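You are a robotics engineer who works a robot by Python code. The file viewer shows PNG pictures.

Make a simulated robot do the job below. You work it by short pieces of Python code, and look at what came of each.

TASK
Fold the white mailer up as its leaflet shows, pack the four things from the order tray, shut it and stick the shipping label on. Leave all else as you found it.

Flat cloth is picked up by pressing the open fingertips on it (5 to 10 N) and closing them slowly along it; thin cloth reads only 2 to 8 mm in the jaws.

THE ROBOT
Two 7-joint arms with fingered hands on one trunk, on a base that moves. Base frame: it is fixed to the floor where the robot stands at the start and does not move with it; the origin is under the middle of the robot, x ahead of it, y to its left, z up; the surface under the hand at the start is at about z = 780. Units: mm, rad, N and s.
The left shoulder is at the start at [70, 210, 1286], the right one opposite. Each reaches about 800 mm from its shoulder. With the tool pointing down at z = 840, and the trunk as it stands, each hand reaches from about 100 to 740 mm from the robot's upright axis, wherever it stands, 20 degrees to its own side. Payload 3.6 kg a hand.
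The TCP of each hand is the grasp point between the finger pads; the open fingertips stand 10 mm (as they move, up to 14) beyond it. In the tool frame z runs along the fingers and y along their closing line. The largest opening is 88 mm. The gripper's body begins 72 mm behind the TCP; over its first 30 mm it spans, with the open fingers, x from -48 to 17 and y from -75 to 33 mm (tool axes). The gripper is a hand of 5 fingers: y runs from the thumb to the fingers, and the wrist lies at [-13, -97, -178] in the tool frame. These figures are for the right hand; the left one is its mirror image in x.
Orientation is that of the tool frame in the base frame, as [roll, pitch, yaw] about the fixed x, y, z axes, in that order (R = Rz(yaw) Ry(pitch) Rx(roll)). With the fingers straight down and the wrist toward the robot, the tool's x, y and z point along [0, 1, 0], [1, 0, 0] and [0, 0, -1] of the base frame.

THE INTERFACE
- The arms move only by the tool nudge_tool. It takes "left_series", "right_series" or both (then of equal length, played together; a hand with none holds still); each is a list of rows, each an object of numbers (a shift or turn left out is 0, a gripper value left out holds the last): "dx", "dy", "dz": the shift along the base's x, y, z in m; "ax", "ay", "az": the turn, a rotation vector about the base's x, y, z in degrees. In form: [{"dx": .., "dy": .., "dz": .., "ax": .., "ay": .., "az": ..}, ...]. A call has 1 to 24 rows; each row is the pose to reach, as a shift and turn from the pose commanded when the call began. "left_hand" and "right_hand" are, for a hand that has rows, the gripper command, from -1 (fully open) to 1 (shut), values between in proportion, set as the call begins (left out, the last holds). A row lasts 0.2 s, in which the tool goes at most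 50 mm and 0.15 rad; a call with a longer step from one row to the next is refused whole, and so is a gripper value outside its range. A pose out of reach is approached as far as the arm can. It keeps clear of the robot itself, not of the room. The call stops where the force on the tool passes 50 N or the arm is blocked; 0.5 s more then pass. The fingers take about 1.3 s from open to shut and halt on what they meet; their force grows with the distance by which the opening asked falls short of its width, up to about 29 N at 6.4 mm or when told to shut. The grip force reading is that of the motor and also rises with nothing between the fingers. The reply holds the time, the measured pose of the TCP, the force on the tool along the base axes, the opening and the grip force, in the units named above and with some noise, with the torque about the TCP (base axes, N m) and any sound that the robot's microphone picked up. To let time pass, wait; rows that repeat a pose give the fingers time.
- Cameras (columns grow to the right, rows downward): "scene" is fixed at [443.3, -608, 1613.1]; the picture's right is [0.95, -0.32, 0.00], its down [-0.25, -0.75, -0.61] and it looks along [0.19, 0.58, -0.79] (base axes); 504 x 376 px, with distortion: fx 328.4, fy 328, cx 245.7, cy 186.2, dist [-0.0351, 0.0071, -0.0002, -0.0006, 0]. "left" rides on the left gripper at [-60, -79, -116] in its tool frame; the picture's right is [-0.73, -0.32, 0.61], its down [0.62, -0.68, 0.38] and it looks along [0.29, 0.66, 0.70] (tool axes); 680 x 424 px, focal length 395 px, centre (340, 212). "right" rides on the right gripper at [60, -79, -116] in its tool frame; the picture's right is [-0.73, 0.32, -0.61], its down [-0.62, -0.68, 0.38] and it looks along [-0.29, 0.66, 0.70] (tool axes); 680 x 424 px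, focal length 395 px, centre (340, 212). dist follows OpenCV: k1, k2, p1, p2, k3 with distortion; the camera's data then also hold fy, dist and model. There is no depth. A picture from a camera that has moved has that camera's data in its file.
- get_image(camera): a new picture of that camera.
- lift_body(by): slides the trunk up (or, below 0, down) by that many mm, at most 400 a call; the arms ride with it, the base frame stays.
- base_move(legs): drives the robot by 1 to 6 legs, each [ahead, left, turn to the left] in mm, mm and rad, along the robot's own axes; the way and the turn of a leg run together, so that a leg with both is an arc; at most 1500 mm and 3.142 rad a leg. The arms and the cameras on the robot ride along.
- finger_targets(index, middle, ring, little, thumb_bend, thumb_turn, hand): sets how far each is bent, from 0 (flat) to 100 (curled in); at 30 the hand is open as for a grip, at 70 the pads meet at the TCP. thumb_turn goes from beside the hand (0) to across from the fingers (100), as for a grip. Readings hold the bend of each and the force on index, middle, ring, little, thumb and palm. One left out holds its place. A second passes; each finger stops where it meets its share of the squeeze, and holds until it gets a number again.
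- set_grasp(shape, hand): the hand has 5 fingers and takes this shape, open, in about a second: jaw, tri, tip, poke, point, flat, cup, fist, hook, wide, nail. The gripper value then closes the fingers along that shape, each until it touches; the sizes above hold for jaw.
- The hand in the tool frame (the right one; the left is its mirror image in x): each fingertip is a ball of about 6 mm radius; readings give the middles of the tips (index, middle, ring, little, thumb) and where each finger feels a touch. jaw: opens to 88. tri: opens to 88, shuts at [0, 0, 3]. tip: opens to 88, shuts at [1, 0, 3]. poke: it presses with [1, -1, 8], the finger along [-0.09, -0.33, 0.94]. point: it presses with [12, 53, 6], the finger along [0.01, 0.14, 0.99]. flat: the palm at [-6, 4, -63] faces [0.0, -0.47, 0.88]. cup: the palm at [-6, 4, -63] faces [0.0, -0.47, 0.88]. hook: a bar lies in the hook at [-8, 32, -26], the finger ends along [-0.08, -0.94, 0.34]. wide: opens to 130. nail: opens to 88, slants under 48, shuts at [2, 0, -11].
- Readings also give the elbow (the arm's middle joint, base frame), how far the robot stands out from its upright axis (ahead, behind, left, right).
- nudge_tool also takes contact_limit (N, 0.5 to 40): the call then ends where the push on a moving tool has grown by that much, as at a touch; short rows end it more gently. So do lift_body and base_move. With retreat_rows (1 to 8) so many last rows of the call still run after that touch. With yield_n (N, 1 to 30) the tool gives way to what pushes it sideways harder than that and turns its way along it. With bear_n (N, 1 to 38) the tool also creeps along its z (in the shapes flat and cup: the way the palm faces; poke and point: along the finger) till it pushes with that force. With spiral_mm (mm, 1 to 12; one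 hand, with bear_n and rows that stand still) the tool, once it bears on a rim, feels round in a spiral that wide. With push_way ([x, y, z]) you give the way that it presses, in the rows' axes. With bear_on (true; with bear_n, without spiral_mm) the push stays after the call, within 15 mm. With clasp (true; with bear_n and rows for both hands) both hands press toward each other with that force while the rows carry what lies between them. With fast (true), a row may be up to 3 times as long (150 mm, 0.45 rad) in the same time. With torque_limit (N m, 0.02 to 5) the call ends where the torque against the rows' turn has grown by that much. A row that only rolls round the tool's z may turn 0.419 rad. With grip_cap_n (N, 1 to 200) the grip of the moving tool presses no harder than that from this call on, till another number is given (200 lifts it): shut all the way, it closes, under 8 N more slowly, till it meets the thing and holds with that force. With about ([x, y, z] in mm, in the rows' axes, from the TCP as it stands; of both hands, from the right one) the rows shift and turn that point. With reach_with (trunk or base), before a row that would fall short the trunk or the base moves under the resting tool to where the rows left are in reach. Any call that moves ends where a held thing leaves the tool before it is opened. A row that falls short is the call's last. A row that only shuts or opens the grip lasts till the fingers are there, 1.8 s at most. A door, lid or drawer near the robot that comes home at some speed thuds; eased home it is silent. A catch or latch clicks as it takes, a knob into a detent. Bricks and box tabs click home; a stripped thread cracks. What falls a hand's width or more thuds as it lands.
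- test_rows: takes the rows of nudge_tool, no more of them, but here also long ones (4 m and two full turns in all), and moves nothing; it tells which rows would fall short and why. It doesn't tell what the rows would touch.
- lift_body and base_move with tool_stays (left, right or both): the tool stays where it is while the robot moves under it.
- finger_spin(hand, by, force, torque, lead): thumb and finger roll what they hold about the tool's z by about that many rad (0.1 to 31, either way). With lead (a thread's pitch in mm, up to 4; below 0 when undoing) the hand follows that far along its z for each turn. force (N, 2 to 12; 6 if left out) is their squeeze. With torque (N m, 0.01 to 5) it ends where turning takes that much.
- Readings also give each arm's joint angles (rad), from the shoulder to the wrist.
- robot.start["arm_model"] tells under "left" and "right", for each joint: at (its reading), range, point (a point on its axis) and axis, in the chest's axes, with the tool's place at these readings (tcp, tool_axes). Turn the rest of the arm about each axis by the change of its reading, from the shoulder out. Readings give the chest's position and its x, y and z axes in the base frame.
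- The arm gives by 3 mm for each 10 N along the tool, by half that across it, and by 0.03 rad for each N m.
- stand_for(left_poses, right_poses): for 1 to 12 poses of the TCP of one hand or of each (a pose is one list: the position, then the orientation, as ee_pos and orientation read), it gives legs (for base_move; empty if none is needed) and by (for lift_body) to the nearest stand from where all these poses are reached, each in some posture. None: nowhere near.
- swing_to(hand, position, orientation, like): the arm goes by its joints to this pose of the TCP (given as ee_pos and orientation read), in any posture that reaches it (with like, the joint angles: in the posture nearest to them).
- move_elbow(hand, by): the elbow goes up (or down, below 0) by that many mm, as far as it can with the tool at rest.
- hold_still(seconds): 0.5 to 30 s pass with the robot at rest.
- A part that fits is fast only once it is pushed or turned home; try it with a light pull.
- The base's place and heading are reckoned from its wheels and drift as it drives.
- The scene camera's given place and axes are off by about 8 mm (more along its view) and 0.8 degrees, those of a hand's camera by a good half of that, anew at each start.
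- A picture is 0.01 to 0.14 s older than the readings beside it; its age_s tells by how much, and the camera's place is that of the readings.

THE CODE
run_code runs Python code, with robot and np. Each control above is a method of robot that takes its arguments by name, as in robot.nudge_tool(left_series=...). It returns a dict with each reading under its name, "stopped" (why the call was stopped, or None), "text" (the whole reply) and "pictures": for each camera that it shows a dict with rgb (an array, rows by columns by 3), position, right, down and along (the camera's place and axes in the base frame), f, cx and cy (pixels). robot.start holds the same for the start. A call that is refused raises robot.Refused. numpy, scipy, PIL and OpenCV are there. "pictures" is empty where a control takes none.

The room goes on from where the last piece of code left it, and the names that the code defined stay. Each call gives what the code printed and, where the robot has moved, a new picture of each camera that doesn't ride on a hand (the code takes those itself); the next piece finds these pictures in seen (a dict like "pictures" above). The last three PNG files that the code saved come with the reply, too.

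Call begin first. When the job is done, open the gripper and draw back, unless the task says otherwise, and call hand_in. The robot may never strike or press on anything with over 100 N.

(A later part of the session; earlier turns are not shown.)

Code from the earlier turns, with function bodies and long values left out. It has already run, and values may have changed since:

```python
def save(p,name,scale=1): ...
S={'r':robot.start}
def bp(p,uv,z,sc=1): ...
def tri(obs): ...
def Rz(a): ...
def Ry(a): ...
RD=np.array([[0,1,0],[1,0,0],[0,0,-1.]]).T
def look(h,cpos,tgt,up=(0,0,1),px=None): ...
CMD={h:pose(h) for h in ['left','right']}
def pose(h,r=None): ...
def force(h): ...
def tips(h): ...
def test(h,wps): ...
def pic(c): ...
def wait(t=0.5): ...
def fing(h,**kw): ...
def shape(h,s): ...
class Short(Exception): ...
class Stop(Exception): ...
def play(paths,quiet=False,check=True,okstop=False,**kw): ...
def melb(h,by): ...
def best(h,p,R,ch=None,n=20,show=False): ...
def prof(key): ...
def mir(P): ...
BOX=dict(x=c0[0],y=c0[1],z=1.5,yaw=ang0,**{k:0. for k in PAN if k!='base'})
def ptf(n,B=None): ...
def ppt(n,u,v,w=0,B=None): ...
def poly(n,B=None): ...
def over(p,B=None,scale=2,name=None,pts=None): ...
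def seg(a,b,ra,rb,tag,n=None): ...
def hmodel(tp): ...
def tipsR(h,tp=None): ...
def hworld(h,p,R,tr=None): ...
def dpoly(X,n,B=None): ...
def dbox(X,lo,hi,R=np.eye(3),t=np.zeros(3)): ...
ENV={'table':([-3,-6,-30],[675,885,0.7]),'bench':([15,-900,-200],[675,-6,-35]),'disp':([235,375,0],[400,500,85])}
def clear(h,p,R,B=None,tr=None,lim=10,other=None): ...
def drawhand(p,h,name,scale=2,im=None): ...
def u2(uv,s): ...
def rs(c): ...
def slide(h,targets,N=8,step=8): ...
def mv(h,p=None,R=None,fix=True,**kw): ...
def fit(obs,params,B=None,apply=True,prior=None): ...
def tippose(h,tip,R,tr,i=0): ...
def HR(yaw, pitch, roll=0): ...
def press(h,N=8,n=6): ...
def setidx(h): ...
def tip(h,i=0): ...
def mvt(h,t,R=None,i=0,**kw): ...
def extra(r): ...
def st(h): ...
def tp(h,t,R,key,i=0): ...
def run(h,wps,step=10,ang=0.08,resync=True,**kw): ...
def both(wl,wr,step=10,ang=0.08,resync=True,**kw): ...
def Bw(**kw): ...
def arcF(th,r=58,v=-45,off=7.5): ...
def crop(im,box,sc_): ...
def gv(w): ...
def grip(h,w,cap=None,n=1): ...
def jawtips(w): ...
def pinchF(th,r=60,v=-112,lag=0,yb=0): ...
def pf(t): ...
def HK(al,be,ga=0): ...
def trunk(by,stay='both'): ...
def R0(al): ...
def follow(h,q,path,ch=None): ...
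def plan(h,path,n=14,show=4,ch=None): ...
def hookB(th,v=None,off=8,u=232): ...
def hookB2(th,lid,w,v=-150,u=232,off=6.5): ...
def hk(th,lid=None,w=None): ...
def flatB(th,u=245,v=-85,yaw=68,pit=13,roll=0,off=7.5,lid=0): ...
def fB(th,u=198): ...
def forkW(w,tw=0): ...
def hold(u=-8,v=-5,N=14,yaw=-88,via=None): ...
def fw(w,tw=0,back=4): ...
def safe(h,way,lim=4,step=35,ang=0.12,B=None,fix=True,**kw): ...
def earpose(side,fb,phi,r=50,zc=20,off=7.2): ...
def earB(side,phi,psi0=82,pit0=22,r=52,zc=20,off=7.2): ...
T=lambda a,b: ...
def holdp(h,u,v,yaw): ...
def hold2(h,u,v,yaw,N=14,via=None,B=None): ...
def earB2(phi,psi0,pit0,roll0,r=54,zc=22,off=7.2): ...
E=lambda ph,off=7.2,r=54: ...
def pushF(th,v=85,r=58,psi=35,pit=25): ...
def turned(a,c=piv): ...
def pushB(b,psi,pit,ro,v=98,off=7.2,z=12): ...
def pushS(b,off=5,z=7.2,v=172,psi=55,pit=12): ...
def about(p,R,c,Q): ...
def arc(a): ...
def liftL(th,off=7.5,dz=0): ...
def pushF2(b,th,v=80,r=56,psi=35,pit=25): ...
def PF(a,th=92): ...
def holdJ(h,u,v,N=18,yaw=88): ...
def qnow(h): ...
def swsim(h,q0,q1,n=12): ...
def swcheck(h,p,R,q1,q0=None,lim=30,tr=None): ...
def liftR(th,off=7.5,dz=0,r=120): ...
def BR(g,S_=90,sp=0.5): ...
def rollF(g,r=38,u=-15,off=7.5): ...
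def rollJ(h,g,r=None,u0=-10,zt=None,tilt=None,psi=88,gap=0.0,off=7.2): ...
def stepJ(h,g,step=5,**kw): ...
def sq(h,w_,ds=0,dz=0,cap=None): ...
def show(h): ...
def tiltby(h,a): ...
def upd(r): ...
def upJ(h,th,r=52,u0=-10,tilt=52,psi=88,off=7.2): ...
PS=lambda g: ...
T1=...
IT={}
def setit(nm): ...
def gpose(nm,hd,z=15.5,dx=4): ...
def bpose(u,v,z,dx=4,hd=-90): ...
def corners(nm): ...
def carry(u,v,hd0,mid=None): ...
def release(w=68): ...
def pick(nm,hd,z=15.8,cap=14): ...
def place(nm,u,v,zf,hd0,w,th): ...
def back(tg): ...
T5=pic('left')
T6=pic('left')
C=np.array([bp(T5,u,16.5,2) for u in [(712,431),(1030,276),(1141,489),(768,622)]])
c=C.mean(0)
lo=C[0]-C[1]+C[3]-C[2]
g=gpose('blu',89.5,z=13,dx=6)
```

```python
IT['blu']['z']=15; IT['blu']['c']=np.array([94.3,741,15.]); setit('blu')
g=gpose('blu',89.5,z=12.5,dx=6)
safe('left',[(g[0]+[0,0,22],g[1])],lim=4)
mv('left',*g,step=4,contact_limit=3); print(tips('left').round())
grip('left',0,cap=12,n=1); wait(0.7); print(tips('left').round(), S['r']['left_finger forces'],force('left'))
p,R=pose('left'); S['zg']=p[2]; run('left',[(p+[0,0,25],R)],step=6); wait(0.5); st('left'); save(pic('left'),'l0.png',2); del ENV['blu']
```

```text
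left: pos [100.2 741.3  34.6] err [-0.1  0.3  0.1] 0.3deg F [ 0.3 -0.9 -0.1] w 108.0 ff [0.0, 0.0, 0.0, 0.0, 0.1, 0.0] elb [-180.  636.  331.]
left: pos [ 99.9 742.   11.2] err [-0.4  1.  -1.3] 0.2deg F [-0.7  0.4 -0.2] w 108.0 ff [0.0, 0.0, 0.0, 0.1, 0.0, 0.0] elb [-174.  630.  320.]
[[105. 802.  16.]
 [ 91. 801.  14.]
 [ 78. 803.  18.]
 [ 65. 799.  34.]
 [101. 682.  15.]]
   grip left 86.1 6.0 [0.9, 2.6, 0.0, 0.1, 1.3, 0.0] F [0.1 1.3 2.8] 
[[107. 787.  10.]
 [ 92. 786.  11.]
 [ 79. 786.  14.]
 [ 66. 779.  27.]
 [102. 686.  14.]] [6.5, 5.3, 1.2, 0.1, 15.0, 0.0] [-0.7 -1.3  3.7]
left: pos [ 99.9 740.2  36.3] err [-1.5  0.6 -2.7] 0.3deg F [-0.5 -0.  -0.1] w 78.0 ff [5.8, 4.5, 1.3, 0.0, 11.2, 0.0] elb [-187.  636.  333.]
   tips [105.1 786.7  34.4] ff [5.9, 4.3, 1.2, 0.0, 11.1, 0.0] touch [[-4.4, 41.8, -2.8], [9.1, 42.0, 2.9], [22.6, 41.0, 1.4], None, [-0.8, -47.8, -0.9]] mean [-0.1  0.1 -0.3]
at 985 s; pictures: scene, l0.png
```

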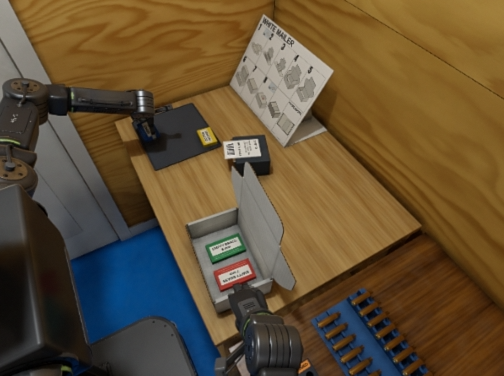

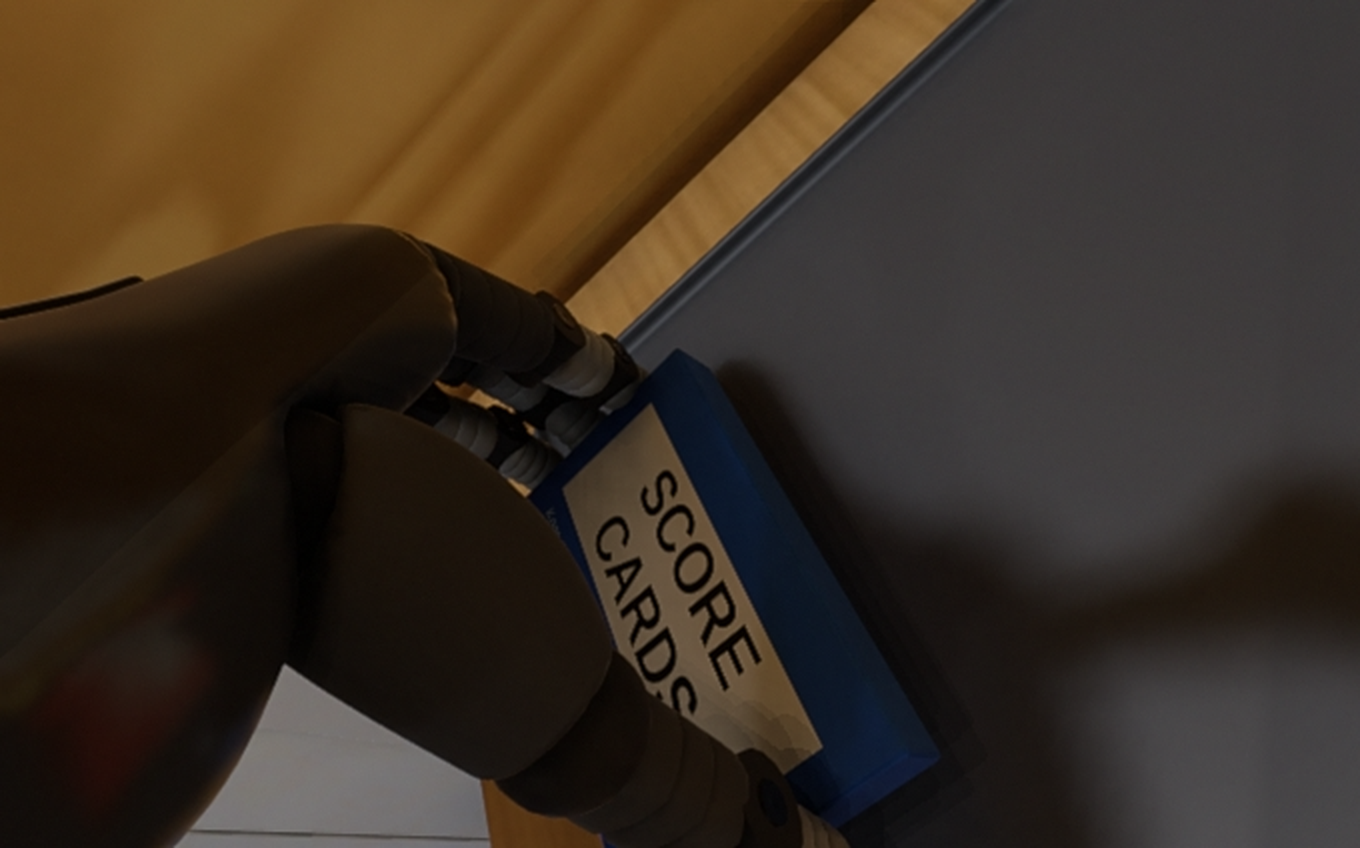

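```python
def placeW(nm,u,v,zf,hd0,val,th,dx):
    p,R=pose('left')
    way=[(np.r_[p[:2],90],R),(np.array([110,640,110.]),Rz(hd0*0.45)@RD),(np.array([115,500,130.]),Rz(-10)@RD),bpose(-12,170,130,hd=-75),bpose(-12,90,130),bpose(u,v,125,dx=dx)]
    safe('left',way,lim=6,step=25,ang=0.10); st('left'); zt=S['zg']-4+zf
    safe('left',[bpose(u,v,zt+14,dx=dx)],lim=2,step=15)
    r=mv('left',*bpose(u,v,zt-4,dx=dx),step=3,contact_limit=2.5,okstop=True); wait(0.5); st('left'); print('z',pose('left')[0][2],'expected',zt)
    a=pic('left'); save(a,'l0.png',2)
    IT[nm].update(c=ppt('base',u,v),ang=BOX['yaw']+90,z=zf+th,z0=zf)
    if abs(pose('left')[0][2]-zt)>4: raise Stop('height')
    upd(robot.nudge_tool(left_series=[{}]*4,left_hand=val)); p,R=pose('left')
    run('left',[(p+[0,0,25],R)],step=6); run('left',[(np.r_[p[:2],130],R)],step=25)
    setit(nm); a=pic('left'); over(a,name='l.png',pts=corners(nm)); return a
a=placeW('blu',10,-2,18.5,90,-0.62,11,6)
```

```text
left: pos [122.6 160.9 125.2] err [ 2.5 -0.2  0.2] 0.3deg F [-0.7 -0.8 -0.2] w 85.0 ff [4.7, 4.1, 1.3, 0.0, 9.7, 0.0] elb [ -4. 504. 268.]
   tips [113.  115.8 122.5] ff [4.7, 4.1, 1.3, 0.0, 9.7, 0.0] touch [[-4.7, 41.3, -1.1], [8.5, 40.1, 2.7], [23.4, 40.0, 0.4], None, [-1.2, -48.6, -1.6]] mean 
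left: pos [120.1 162.   43.2] err [0. 0. 0.] 0.0deg F [-1.  -0.  -0.2] w 85.4 ff [4.6, 4.1, 1.3, 0.0, 9.6, 0.0] elb [-16. 501. 230.]
  >> stopped in row 7 (left hand): the force on the tool changed by as much as was asked; the commanded pose now lies on the row's line, as far along as the tool got
STOPPED: stopped in row 7 (left hand): the force on the tool changed by as much as was asked; the commanded pose now lies on the row's line, as far along as the tool got
left: pos [119.7 158.   30.9] err [0. 0. 0.] 0.0deg F [-0.3 -0.2  0.5] w 84.8 ff [4.5, 4.0, 1.1, 0.0, 9.3, 0.0] elb [-20. 498. 225.]
   tips [109.1 112.6  26.8] ff [4.5, 3.9, 1.0, 0.0, 9.4, 0.0] touch [[-5.0, 39.9, -1.5], [8.9, 39.8, 2.8], [23.9, 40.2, 1.0], None, [-0.3, -50.9, -0.6]] mean [0.  0.3 0.8]
z 31.0 expected 28.5
left: pos [119.4 160.6  52.5] err [-0.1  2.6 -3.3] 0.1deg F [0.5 0.3 0.9] w 104.3 ff [0.0, 0.1, 0.0, 0.0, 0.0, 0.1] elb [-17. 501. 233.]
left: pos [118.7 156.5 133. ] err [-0.8 -1.5  3. ] 0.1deg F [-0.4 -0.6 -0.5] w 104.3 ff [0.0, 0.1, 0.1, 0.0, 0.0, 0.1] elb [ -5. 502. 265.]
at 1006 s; pictures: scene, l0.png, l.png
```

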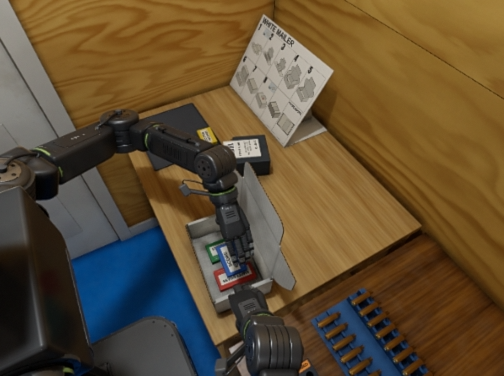

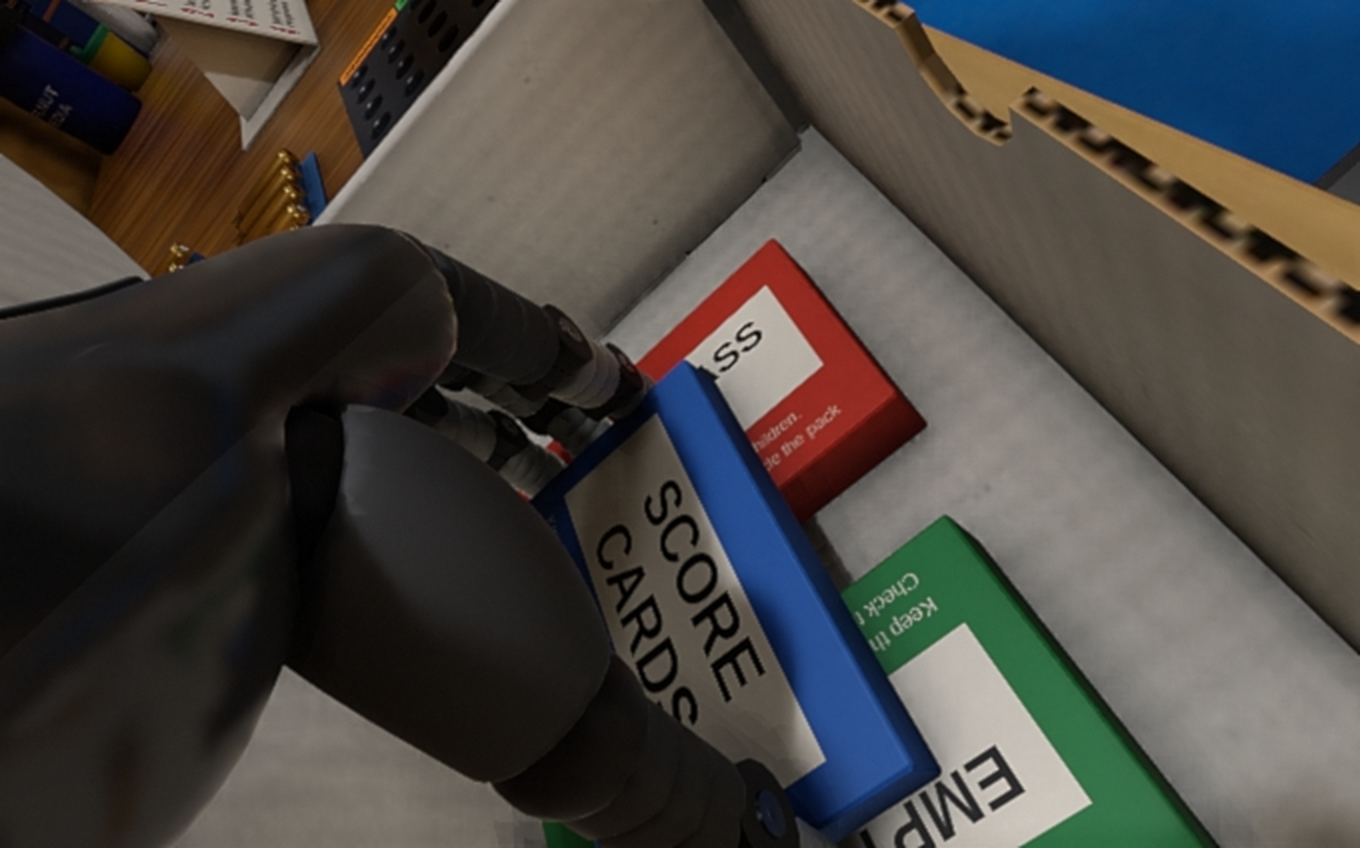

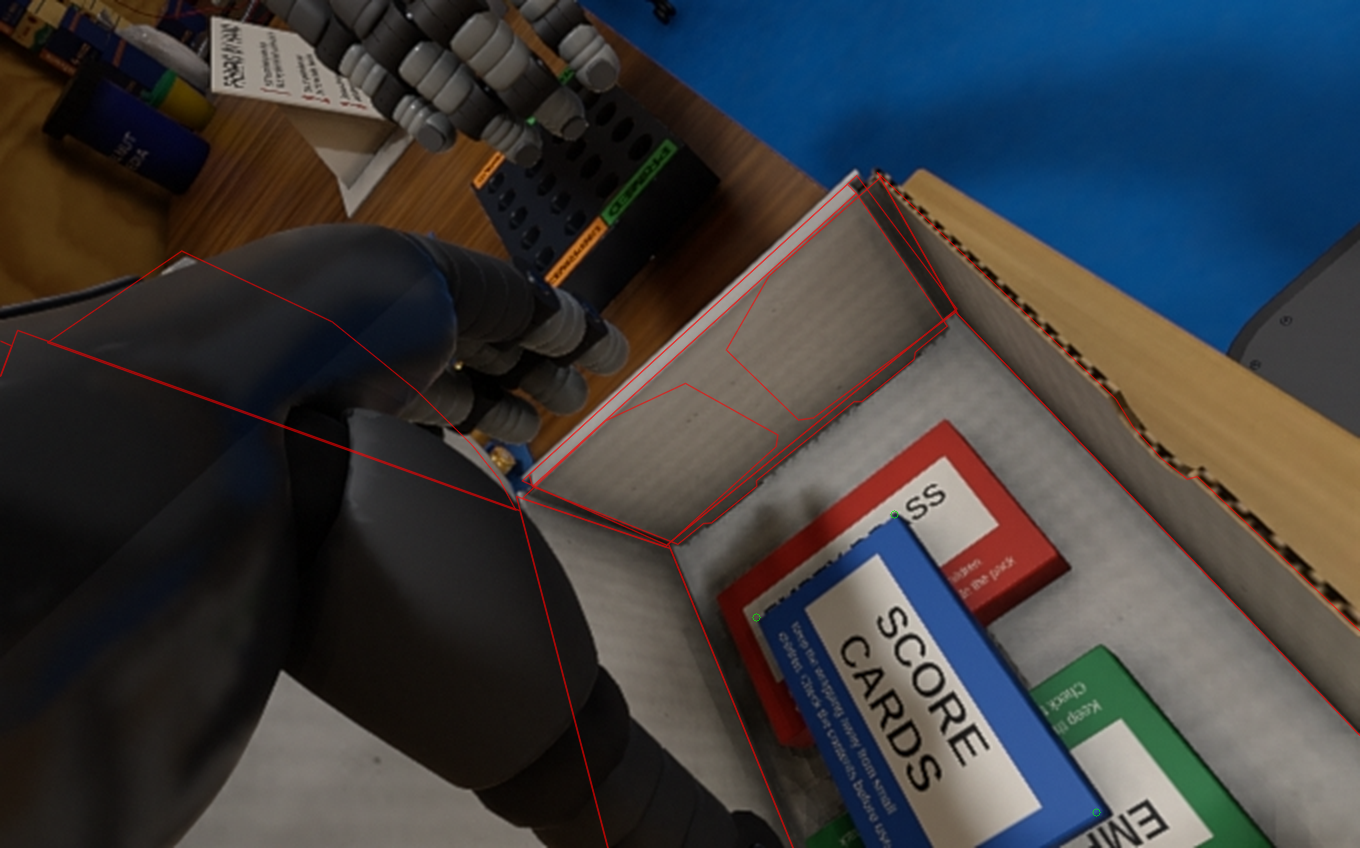

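```python
back((np.array([240,640,110.]),Rz(-6)@RD)); shape('left','jaw'); grip('left',70,n=2)
T7=pic('left'); over(T7,name='t7.png',pts=corners('yel'))
g=gpose('yel',-6.2,z=19.5,dx=4); g=(g[0]-g[1][:,1]*3,g[1]); print(clear('left',*g,lim=10))
safe('left',[(g[0]+[0,0,50],g[1]),(g[0]+[0,0,16],g[1])],lim=4)
mv('left',g[0]-[0,0,3],g[1],step=2,contact_limit=1.5,okstop=True); print(tips('left').round(1)); st('left')
a=pic('left'); over(a,name='l.png',pts=corners('yel'))
```

```text
left: pos [240.4 641.1 111.2] err [0.4 1.1 1.2] 0.4deg F [-0.  -0.2  0.3] w 104.3 ff [0.1, 0.1, 0.1, 0.0, 0.1, 0.0] elb [-150.  624.  318.]
   grip left 74.7 3.7 [0.0, 0.1, 0.1, 0.0, 0.0, 0.1] F [ 0.1  0.3 -0.3] 
{'table': ('indexT', 7.3), 'tray': ('indexT', 5.1), 'rimB': ('indexT', -1.4), 'yel': ('indexT', 6.8)}
left: pos [266.  622.8  36.5] err [ 0.9 -0.2  1. ] 0.2deg F [0.1 0.9 0.4] w 70.8 ff [0.0, 0.1, 0.0, 0.0, 0.1, 0.1] elb [-114.  600.  284.]
left: pos [264.6 623.1  16.1] err [0. 0. 0.] 0.0deg F [-0.2  0.3  1.4] w 70.8 ff [0.9, 0.5, 0.0, 0.0, 0.0, 0.0] elb [-113.  597.  276.]
[[304.4 613.6  13.5]
 [306.1 627.6  13.7]
 [308.8 641.2  15.6]
 [310.9 654.1  29.2]
 [222.6 628.   13. ]]
   tips [304.4 613.6  13.5] ff [0.9, 0.5, 0.0, 0.0, 0.0, 0.0] touch [[-4.9, 39.4, 7.7], [8.7, 38.7, 8.4], None, None, None] mean
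at 1022 s; pictures: scene, t7.png, l.png
```

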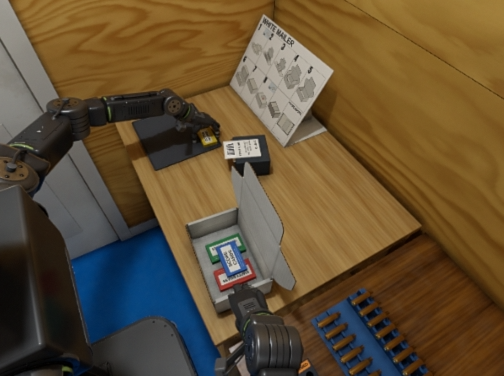

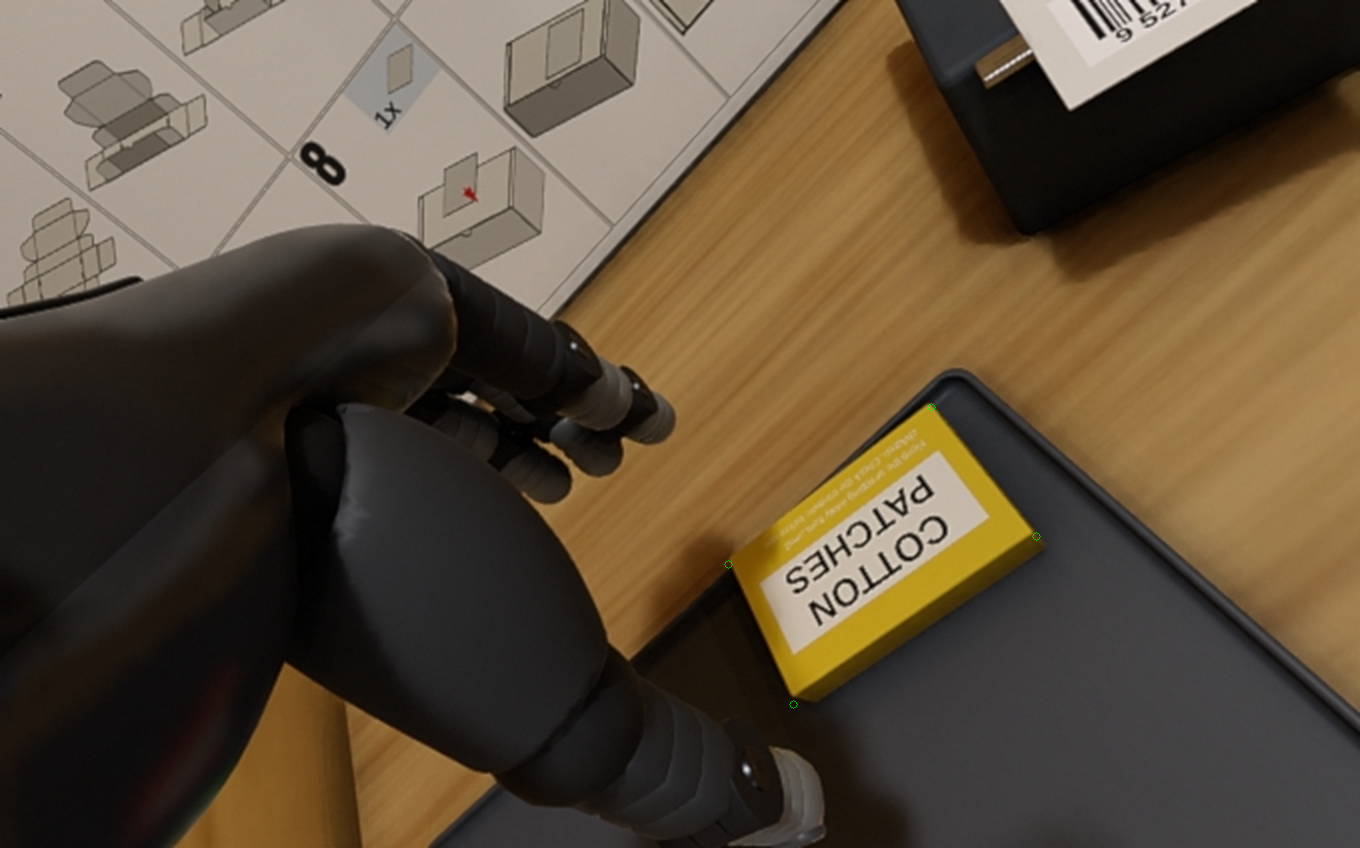

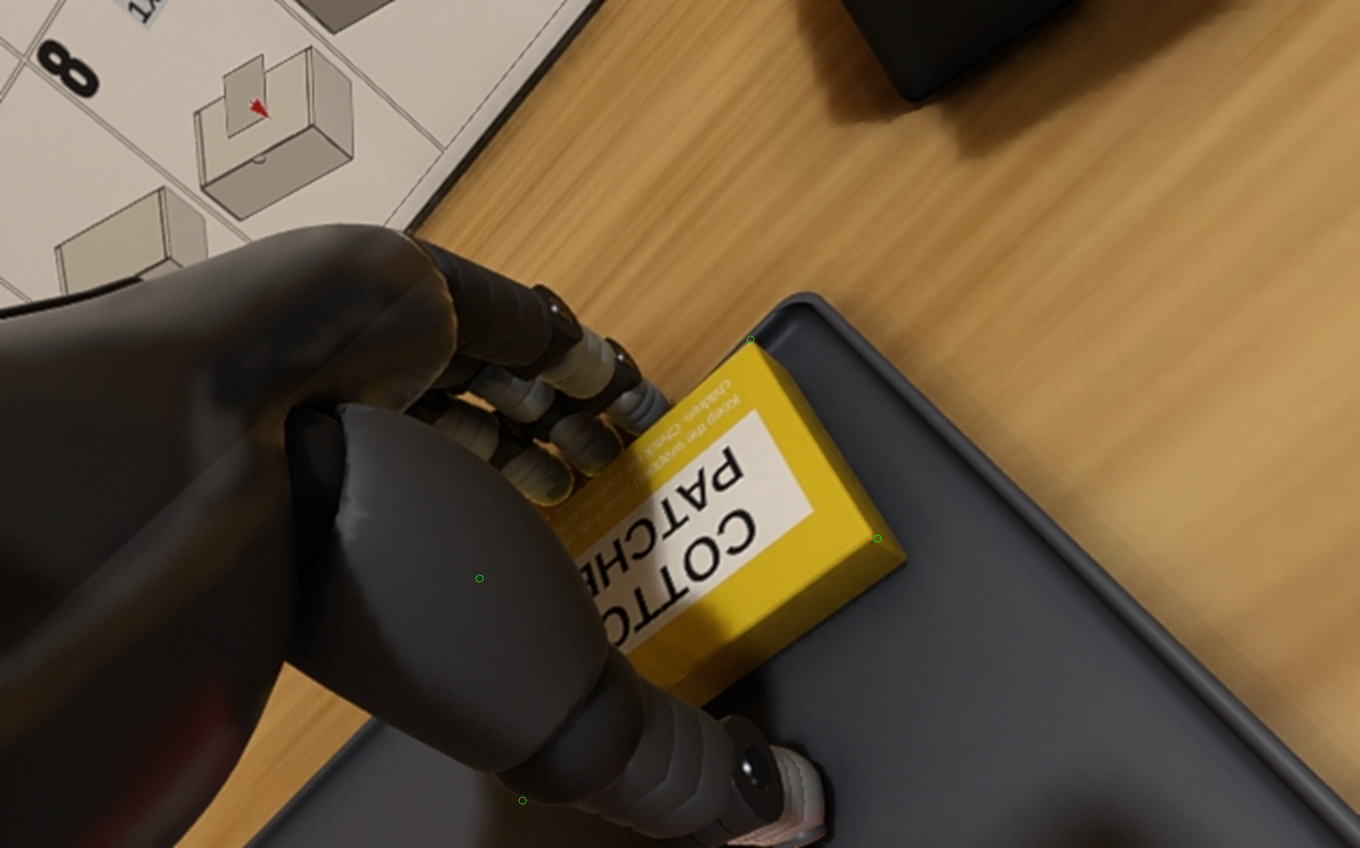

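```python
p,R=pose('left'); mv('left',p+[0,0,3.2]+R[:,1]*2,R,step=2); print(tips('left')[:,2])
grip('left',0,cap=12,n=1); wait(0.7); print(tips('left').round(1), S['r']['left_finger forces'],force('left'))
p,R=pose('left'); S['zg']=p[2]; run('left',[(p+[-3,0,25],R)],step=6); wait(0.5); st('left'); save(pic('left'),'l0.png',2); del ENV['yel']
```

```text
left: pos [266.9 621.8  17.8] err [ 0.3 -1.  -1.5] 0.1deg F [-0.4 -0.3  0.2] w 70.8 ff [0.0, 0.0, 0.0, 0.0, 0.0, 0.0] elb [-106.  598.  276.]
[14.6 15.4 17.2 30.8 14.7]
   grip left 44.8 12.7 [5.0, 1.9, 2.4, 0.0, 9.3, 0.0] F [ 0.1 -0.6 -0.2] 
[[290.1 614.5  15.1]
 [293.  628.2  14.3]
 [293.6 642.3  18.5]
 [292.4 655.1  27.4]
 [233.8 624.1  14.8]] [6.3, 3.4, 2.2, 0.1, 11.7, 0.0] [-0.7 -0.6 -0.4]
left: pos [266.1 624.1  44.4] err [2.1 2.3 1.6] 0.0deg F [-0.7  0.7  0. ] w 41.4 ff [6.1, 3.1, 1.6, 0.0, 11.0, 0.1] elb [-114.  605.  287.]
   tips [291.  614.8  40.8] ff [6.4, 3.1, 1.3, 0.0, 10.5, 0.1] touch [[-6.0, 20.8, 3.1], [8.9, 21.3, 4.1], [21.6, 20.8, 4.8], None, [-0.3, -28.5, 2.9]] mean [-0.5  0.3 -0.1]
at 1028 s; pictures: scene, l0.png
```

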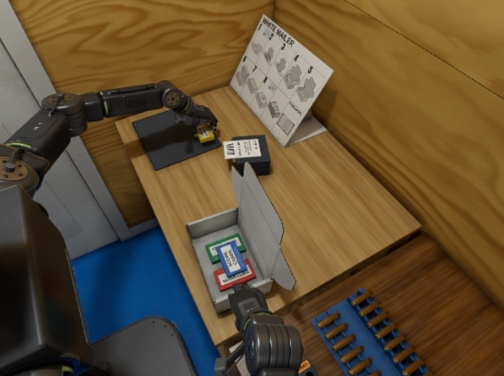

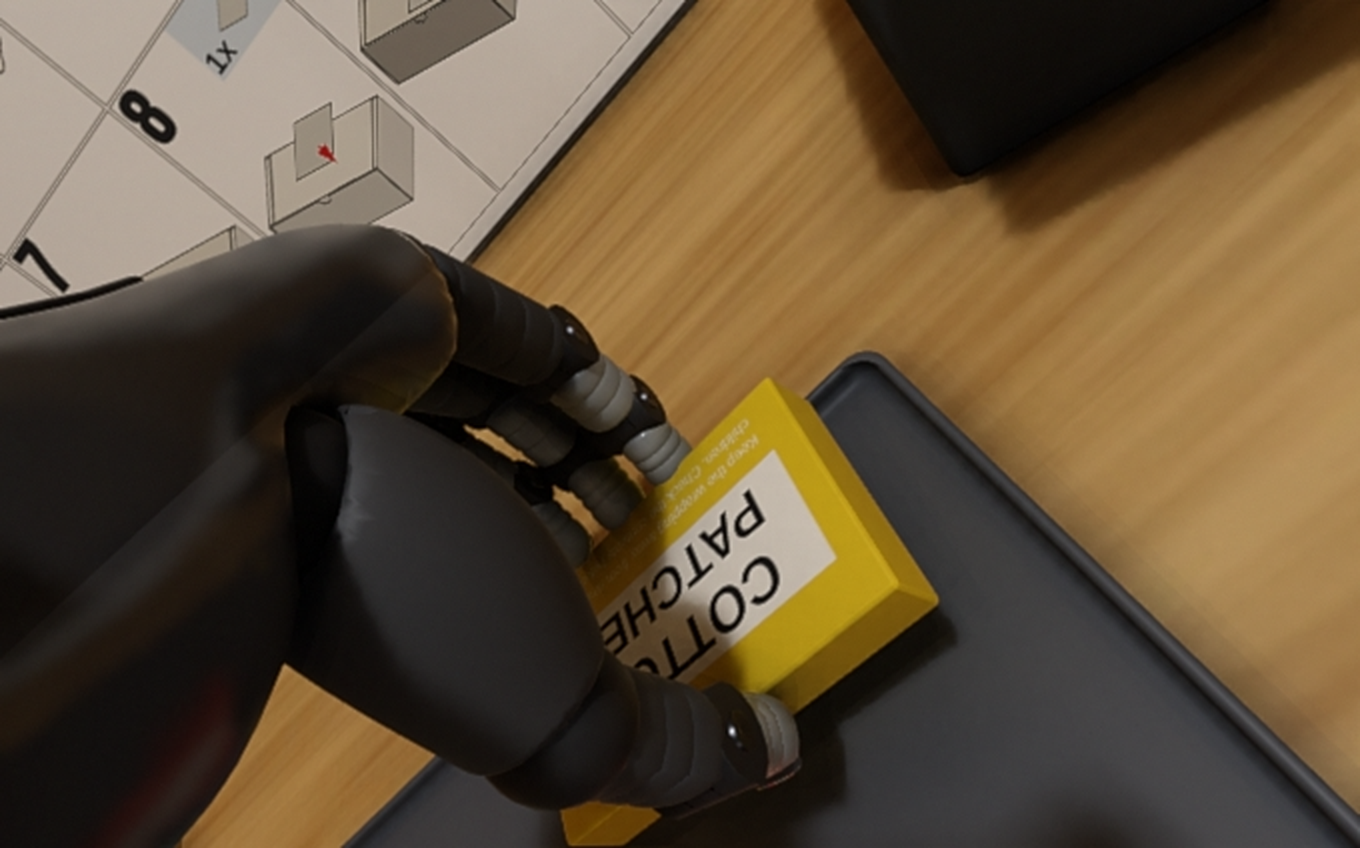

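```python
def carry(u,v,hd0,mid=None):
    p,R=pose('left')
    way=[(np.array([200,630,110.]),R),(np.array([115,520,130.]),Rz(-30)@RD),bpose(-12,170,130,hd=-75),bpose(-12,90,130),bpose(u,v,125)]
    safe('left',way,lim=6,step=25,ang=0.10)
a=place('yel',11,-2,30.5,-6,64,16)
```

```text
left: pos [123.5 161.  125.5] err [0. 0. 0.] 0.0deg F [-0.2 -0.7  0.7] w 42.1 ff [7.1, 3.8, 0.8, 0.0, 11.8, 0.1] elb [ -4. 503. 260.]
left: pos [123.3 161.2  58. ] err [0. 0. 0.] 0.0deg F [-0.8 -0.5  0.2] w 42.1 ff [6.4, 4.0, 0.8, 0.1, 11.1, 0.1] elb [-18. 502. 232.]
  >> stopped in row 5 (left hand): the force on the tool changed by as much as was asked; the commanded pose now lies on the row's line, as far along as the tool got
STOPPED: stopped in row 5 (left hand): the force on the tool changed by as much as was asked; the commanded pose now lies on the row's line, as far along as the tool got
left: pos [125.3 159.7  51. ] err [0. 0. 0.] 0.0deg F [-0.2  0.4  1.4] w 42.2 ff [6.3, 4.2, 2.2, 0.0, 11.1, 0.1] elb [-19. 498. 233.]
   tips [117.1 136.3  48.1] ff [6.2, 4.2, 2.2, 0.1, 11.1, 0.0] touch [[-4.6, 21.3, 2.9], [8.6, 21.2, 2.8], [24.8, 19.6, 6.2], None, [-1.6, -29.1, 2.7]] mean [ 0.4 -0.2  0.7]
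z 51.10000000000002 expected 44.299999999999955
Traceback (most recent call last):
  File "code186", line 6, in <module>
    a=place('yel',11,-2,30.5,-6,64,16)
  File "code179", line 8, in place
    if abs(pose('left')[0][2]-zt)>4: raise Stop('height')
                                     ^^^^^^^^^^^^^^^^^^^^
Stop: height
at 1039 s; pictures: scene, l0.png
```

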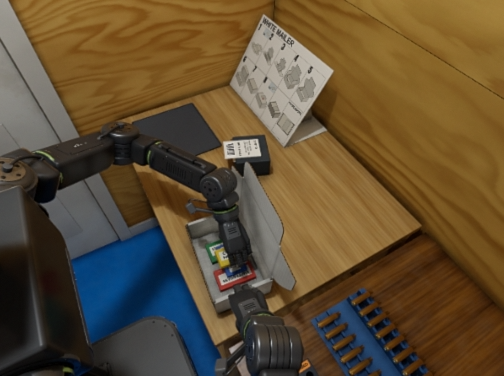

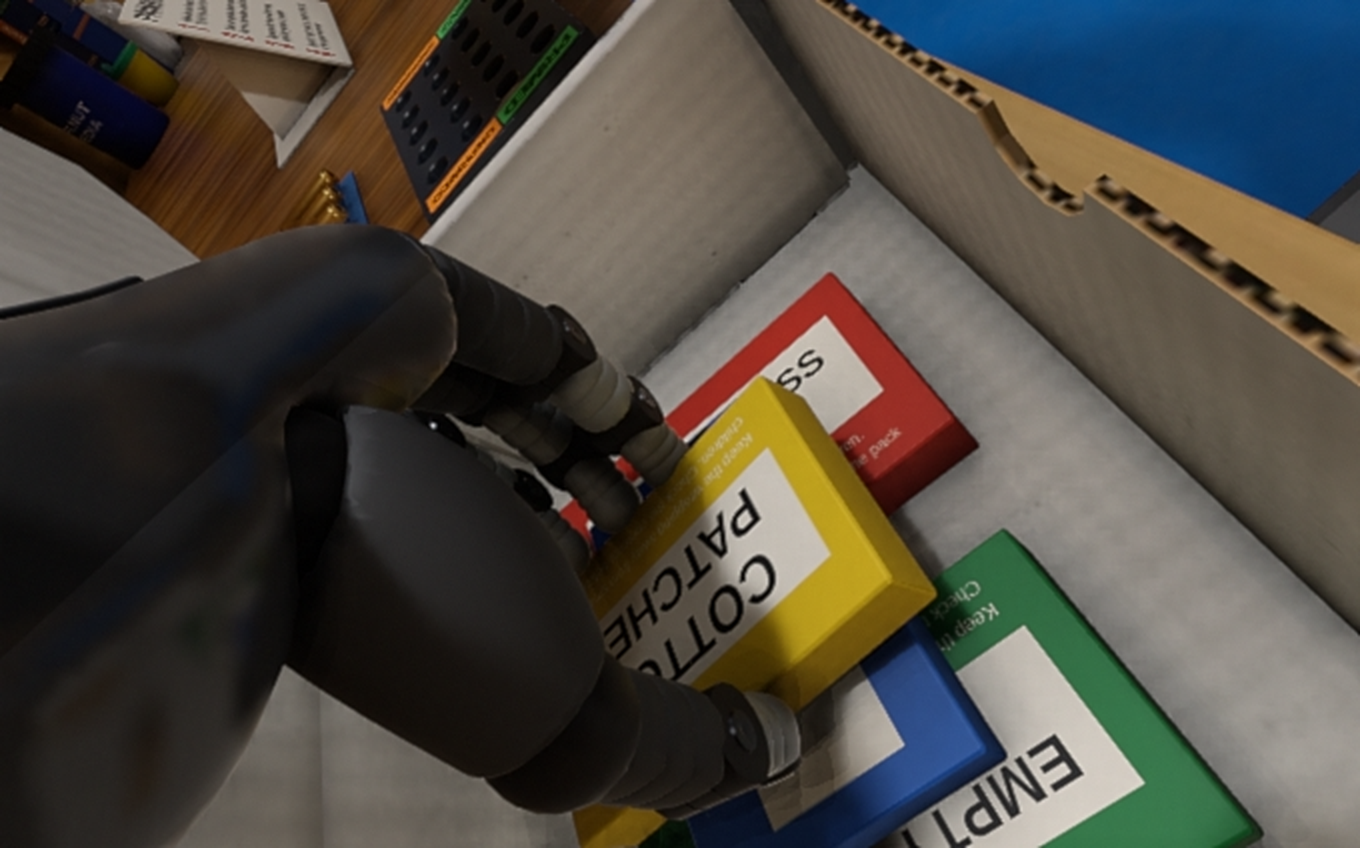

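```python
p,R=pose('left'); run('left',[(p+[0,0,-6],R)],step=1.5,contact_limit=3,okstop=True); wait(0.5); st('left')
release(64)
IT['yel'].update(c=ppt('base',11,0),ang=BOX['yaw'],z=50,z0=33); setit('yel')
a=pic('left'); over(a,name='l.png',pts=corners('yel')); c=pic('right'); over(c,name='r.png',pts=corners('yel')); PA=a; PC=c
```

```text
>> stopped in row 3 (left hand): the force on the tool changed by as much as was asked; the commanded pose now lies on the row's line, as far along as the tool got
STOPPED: stopped in row 3 (left hand): the force on the tool changed by as much as was asked; the commanded pose now lies on the row's line, as far along as the tool got
left: pos [125.2 159.9  51.2] err [0. 0. 0.] 0.0deg F [-0.1  0.6  1.3] w 42.1 ff [5.9, 4.5, 2.2, 0.0, 11.6, 0.1] elb [-19. 498. 233.]
   tips [117.3 136.5  48.2] ff [6.0, 4.6, 2.3, 0.0, 11.7, 0.1] touch [[-5.1, 21.7, 2.8], [9.2, 21.4, 4.3], [23.9, 20.6, 5.9], None, [0.8, -28.9, 2.6]] mean [0.3 0.6 1.3]
   grip left 64.5 0.0 [0.1, 0.1, 0.0, 0.0, 0.1, 0.0] F [ 0.1 -0.   0.1] 
left: pos [125.2 161.3  74.9] err [-0.   1.4 -0.9] 0.0deg F [0.4 0.7 0.7] w 64.5 ff [0.0, 0.1, 0.0, 0.0, 0.1, 0.0] elb [-16. 501. 242.]
left: pos [124.5 159.7 127.8] err [-0.7 -0.2  2.8] 0.0deg F [0.1 0.7 0. ] w 64.5 ff [0.1, 0.0, 0.0, 0.0, 0.1, 0.0] elb [ -5. 501. 258.]
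at 1045 s; pictures: scene, l.png, r.png
```

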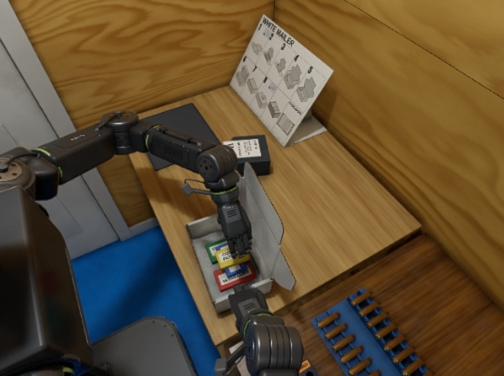

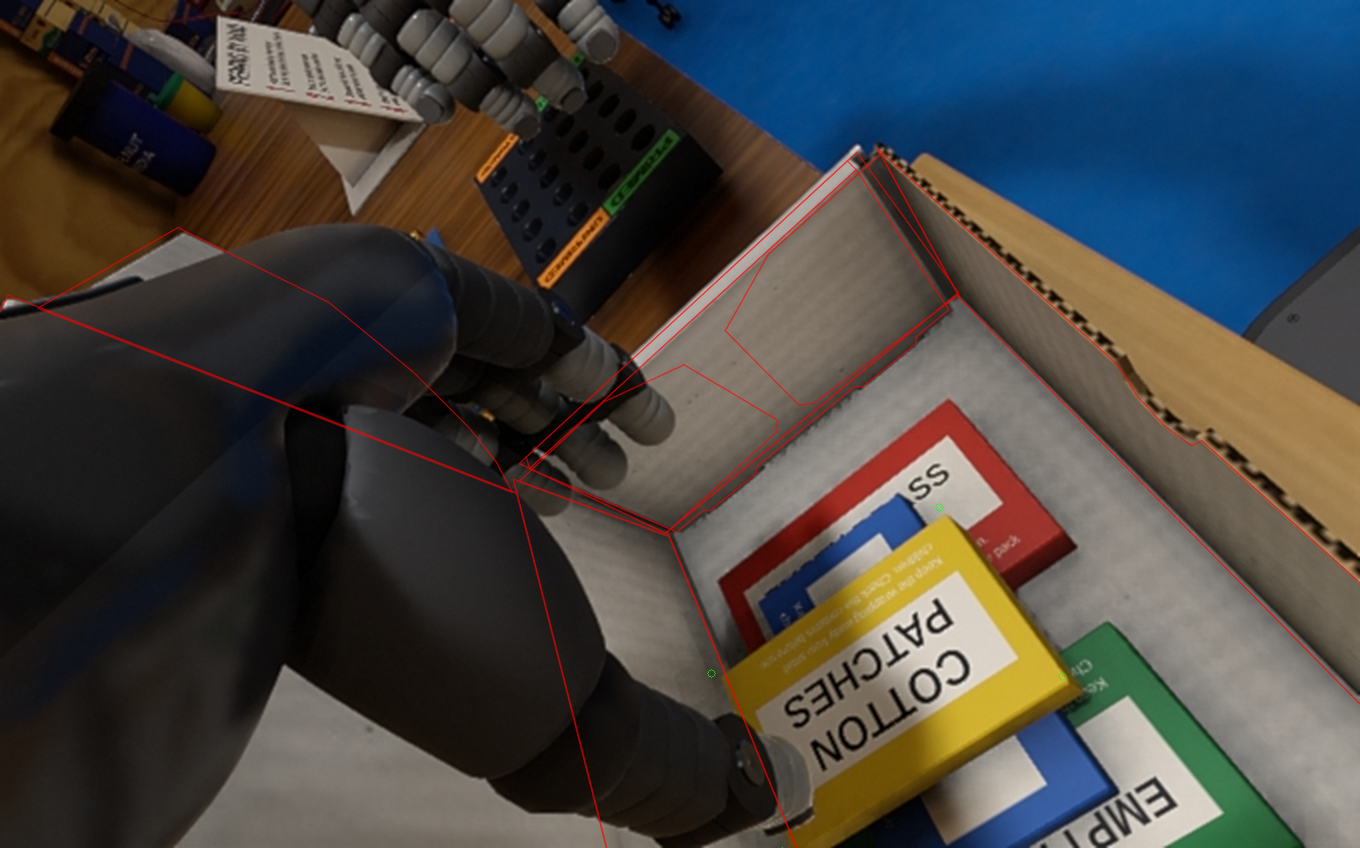

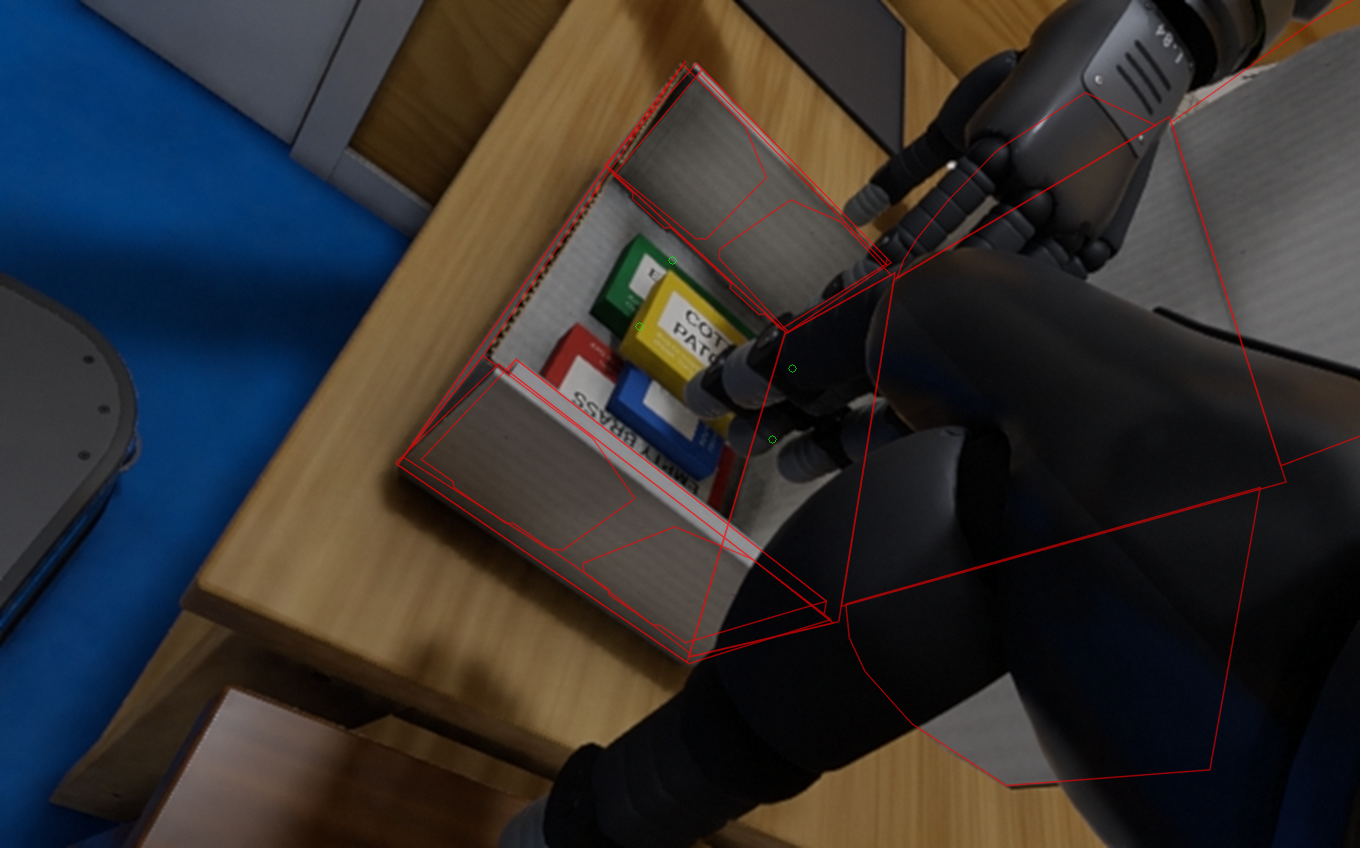

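```python
pl=look('left',np.array([-10,420,250.]),np.array([190,190,190.]),px=(470,200)); pr_=look('right',np.array([-30,-90,250.]),np.array([190,130,190.]),px=(210,200))
print(pl[0].round(),pl[1].round(2),clear('left',*pl,lim=30)); print(pr_[0].round(),clear('right',*pr_,lim=30))
p,R=pose('left'); safe('left',[(p+[-20,60,30],R),(np.array([70,330,190.]),Rz(-60)@Ry(-25)@RD)],fix=False)
trunk(150)
CMD['left']=pose('left'); test('left',[pl]); test('right',[pr_]); print(qnow('left'),qnow('right'))
```

```text
[112. 348. 190.] [[ 0.5  0.8  0.2]
 [ 0.6 -0.2 -0.8]
 [-0.6  0.6 -0.6]] {}
[ 97. -27. 190.] {}
left: pos [ 69.5 327.2 189.7] err [-0.5 -2.8 -0.3] 0.2deg F [ 0.8 -0.2  0.3] w 64.6 ff [0.0, 0.1, 0.0, 0.1, 0.0, 0.1] elb [-235.  639.  378.]
 None [-312.6  124.2  511.8]
left: pos [ 70.  327.5 188. ] err [0. 0. 0.] 0.0deg F [-0.3 -0.9 -0.6] w 64.6 ff [0.0, 0.0, 0.0, 0.1, 0.0, 0.0] elb [-198.  634.  462.]
right: pos [ 59.1 -15.2 148.7] err [0. 0. 0.] 0.0deg F [-0.6  0.3  0.3] w 82.8 ff [0.0, 0.0, 0.0, 0.0, 0.0, 0.0] elb [-138. -336.  368.]
every row is in reach
every row is in reach
[ 0.6  1.4 -1.2  2.1  2.6 -0.2 -1.7] [ 0.6  1.  -1.1  2.1  1.4 -0.9 -0.6]
at 1051 s; pictures: scene
```

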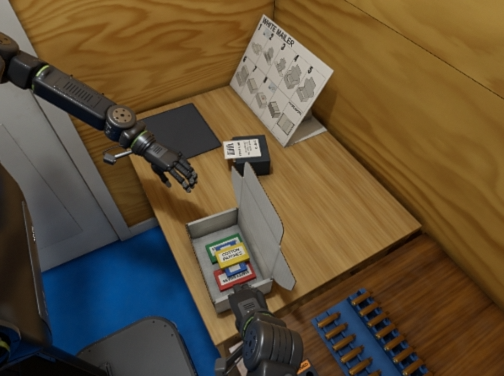

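```python
shape('left','point'); shape('right','point')
safe('left',[(pl[0]+[-35,25,0],pl[1])],lim=8); safe('right',[(pr_[0]+[-35,-25,0],pr_[1])],lim=8)
PA=pic('left'); over(PA,name='l.png'); PC=pic('right'); over(PC,name='r.png'); print(qnow('left'),qnow('right'))
```

```text
left: pos [ 76.6 372.1 190.1] err [-0.9 -1.3 -0. ] 0.4deg F [ 0.7 -0.1  0.8] w 0.0 ff [0.0, 0.1, 0.1, 0.0, 0.0, 0.0] elb [-301.  585.  346.]
right: pos [ 61.  -50.6 191.9] err [-0.9  1.4  1.4] 0.3deg F [ 0.  -0.9  0. ] w 0.0 ff [0.0, 0.0, 0.0, 0.0, 0.0, 0.1] elb [-327. -306.  310.]
[-0.5  1.  -0.   1.9  2.7 -0.6 -1.3] [-0.5  0.8 -0.1  2.1  2.4 -0.3 -1.2]
at 1064 s; pictures: scene, l.png, r.png
```

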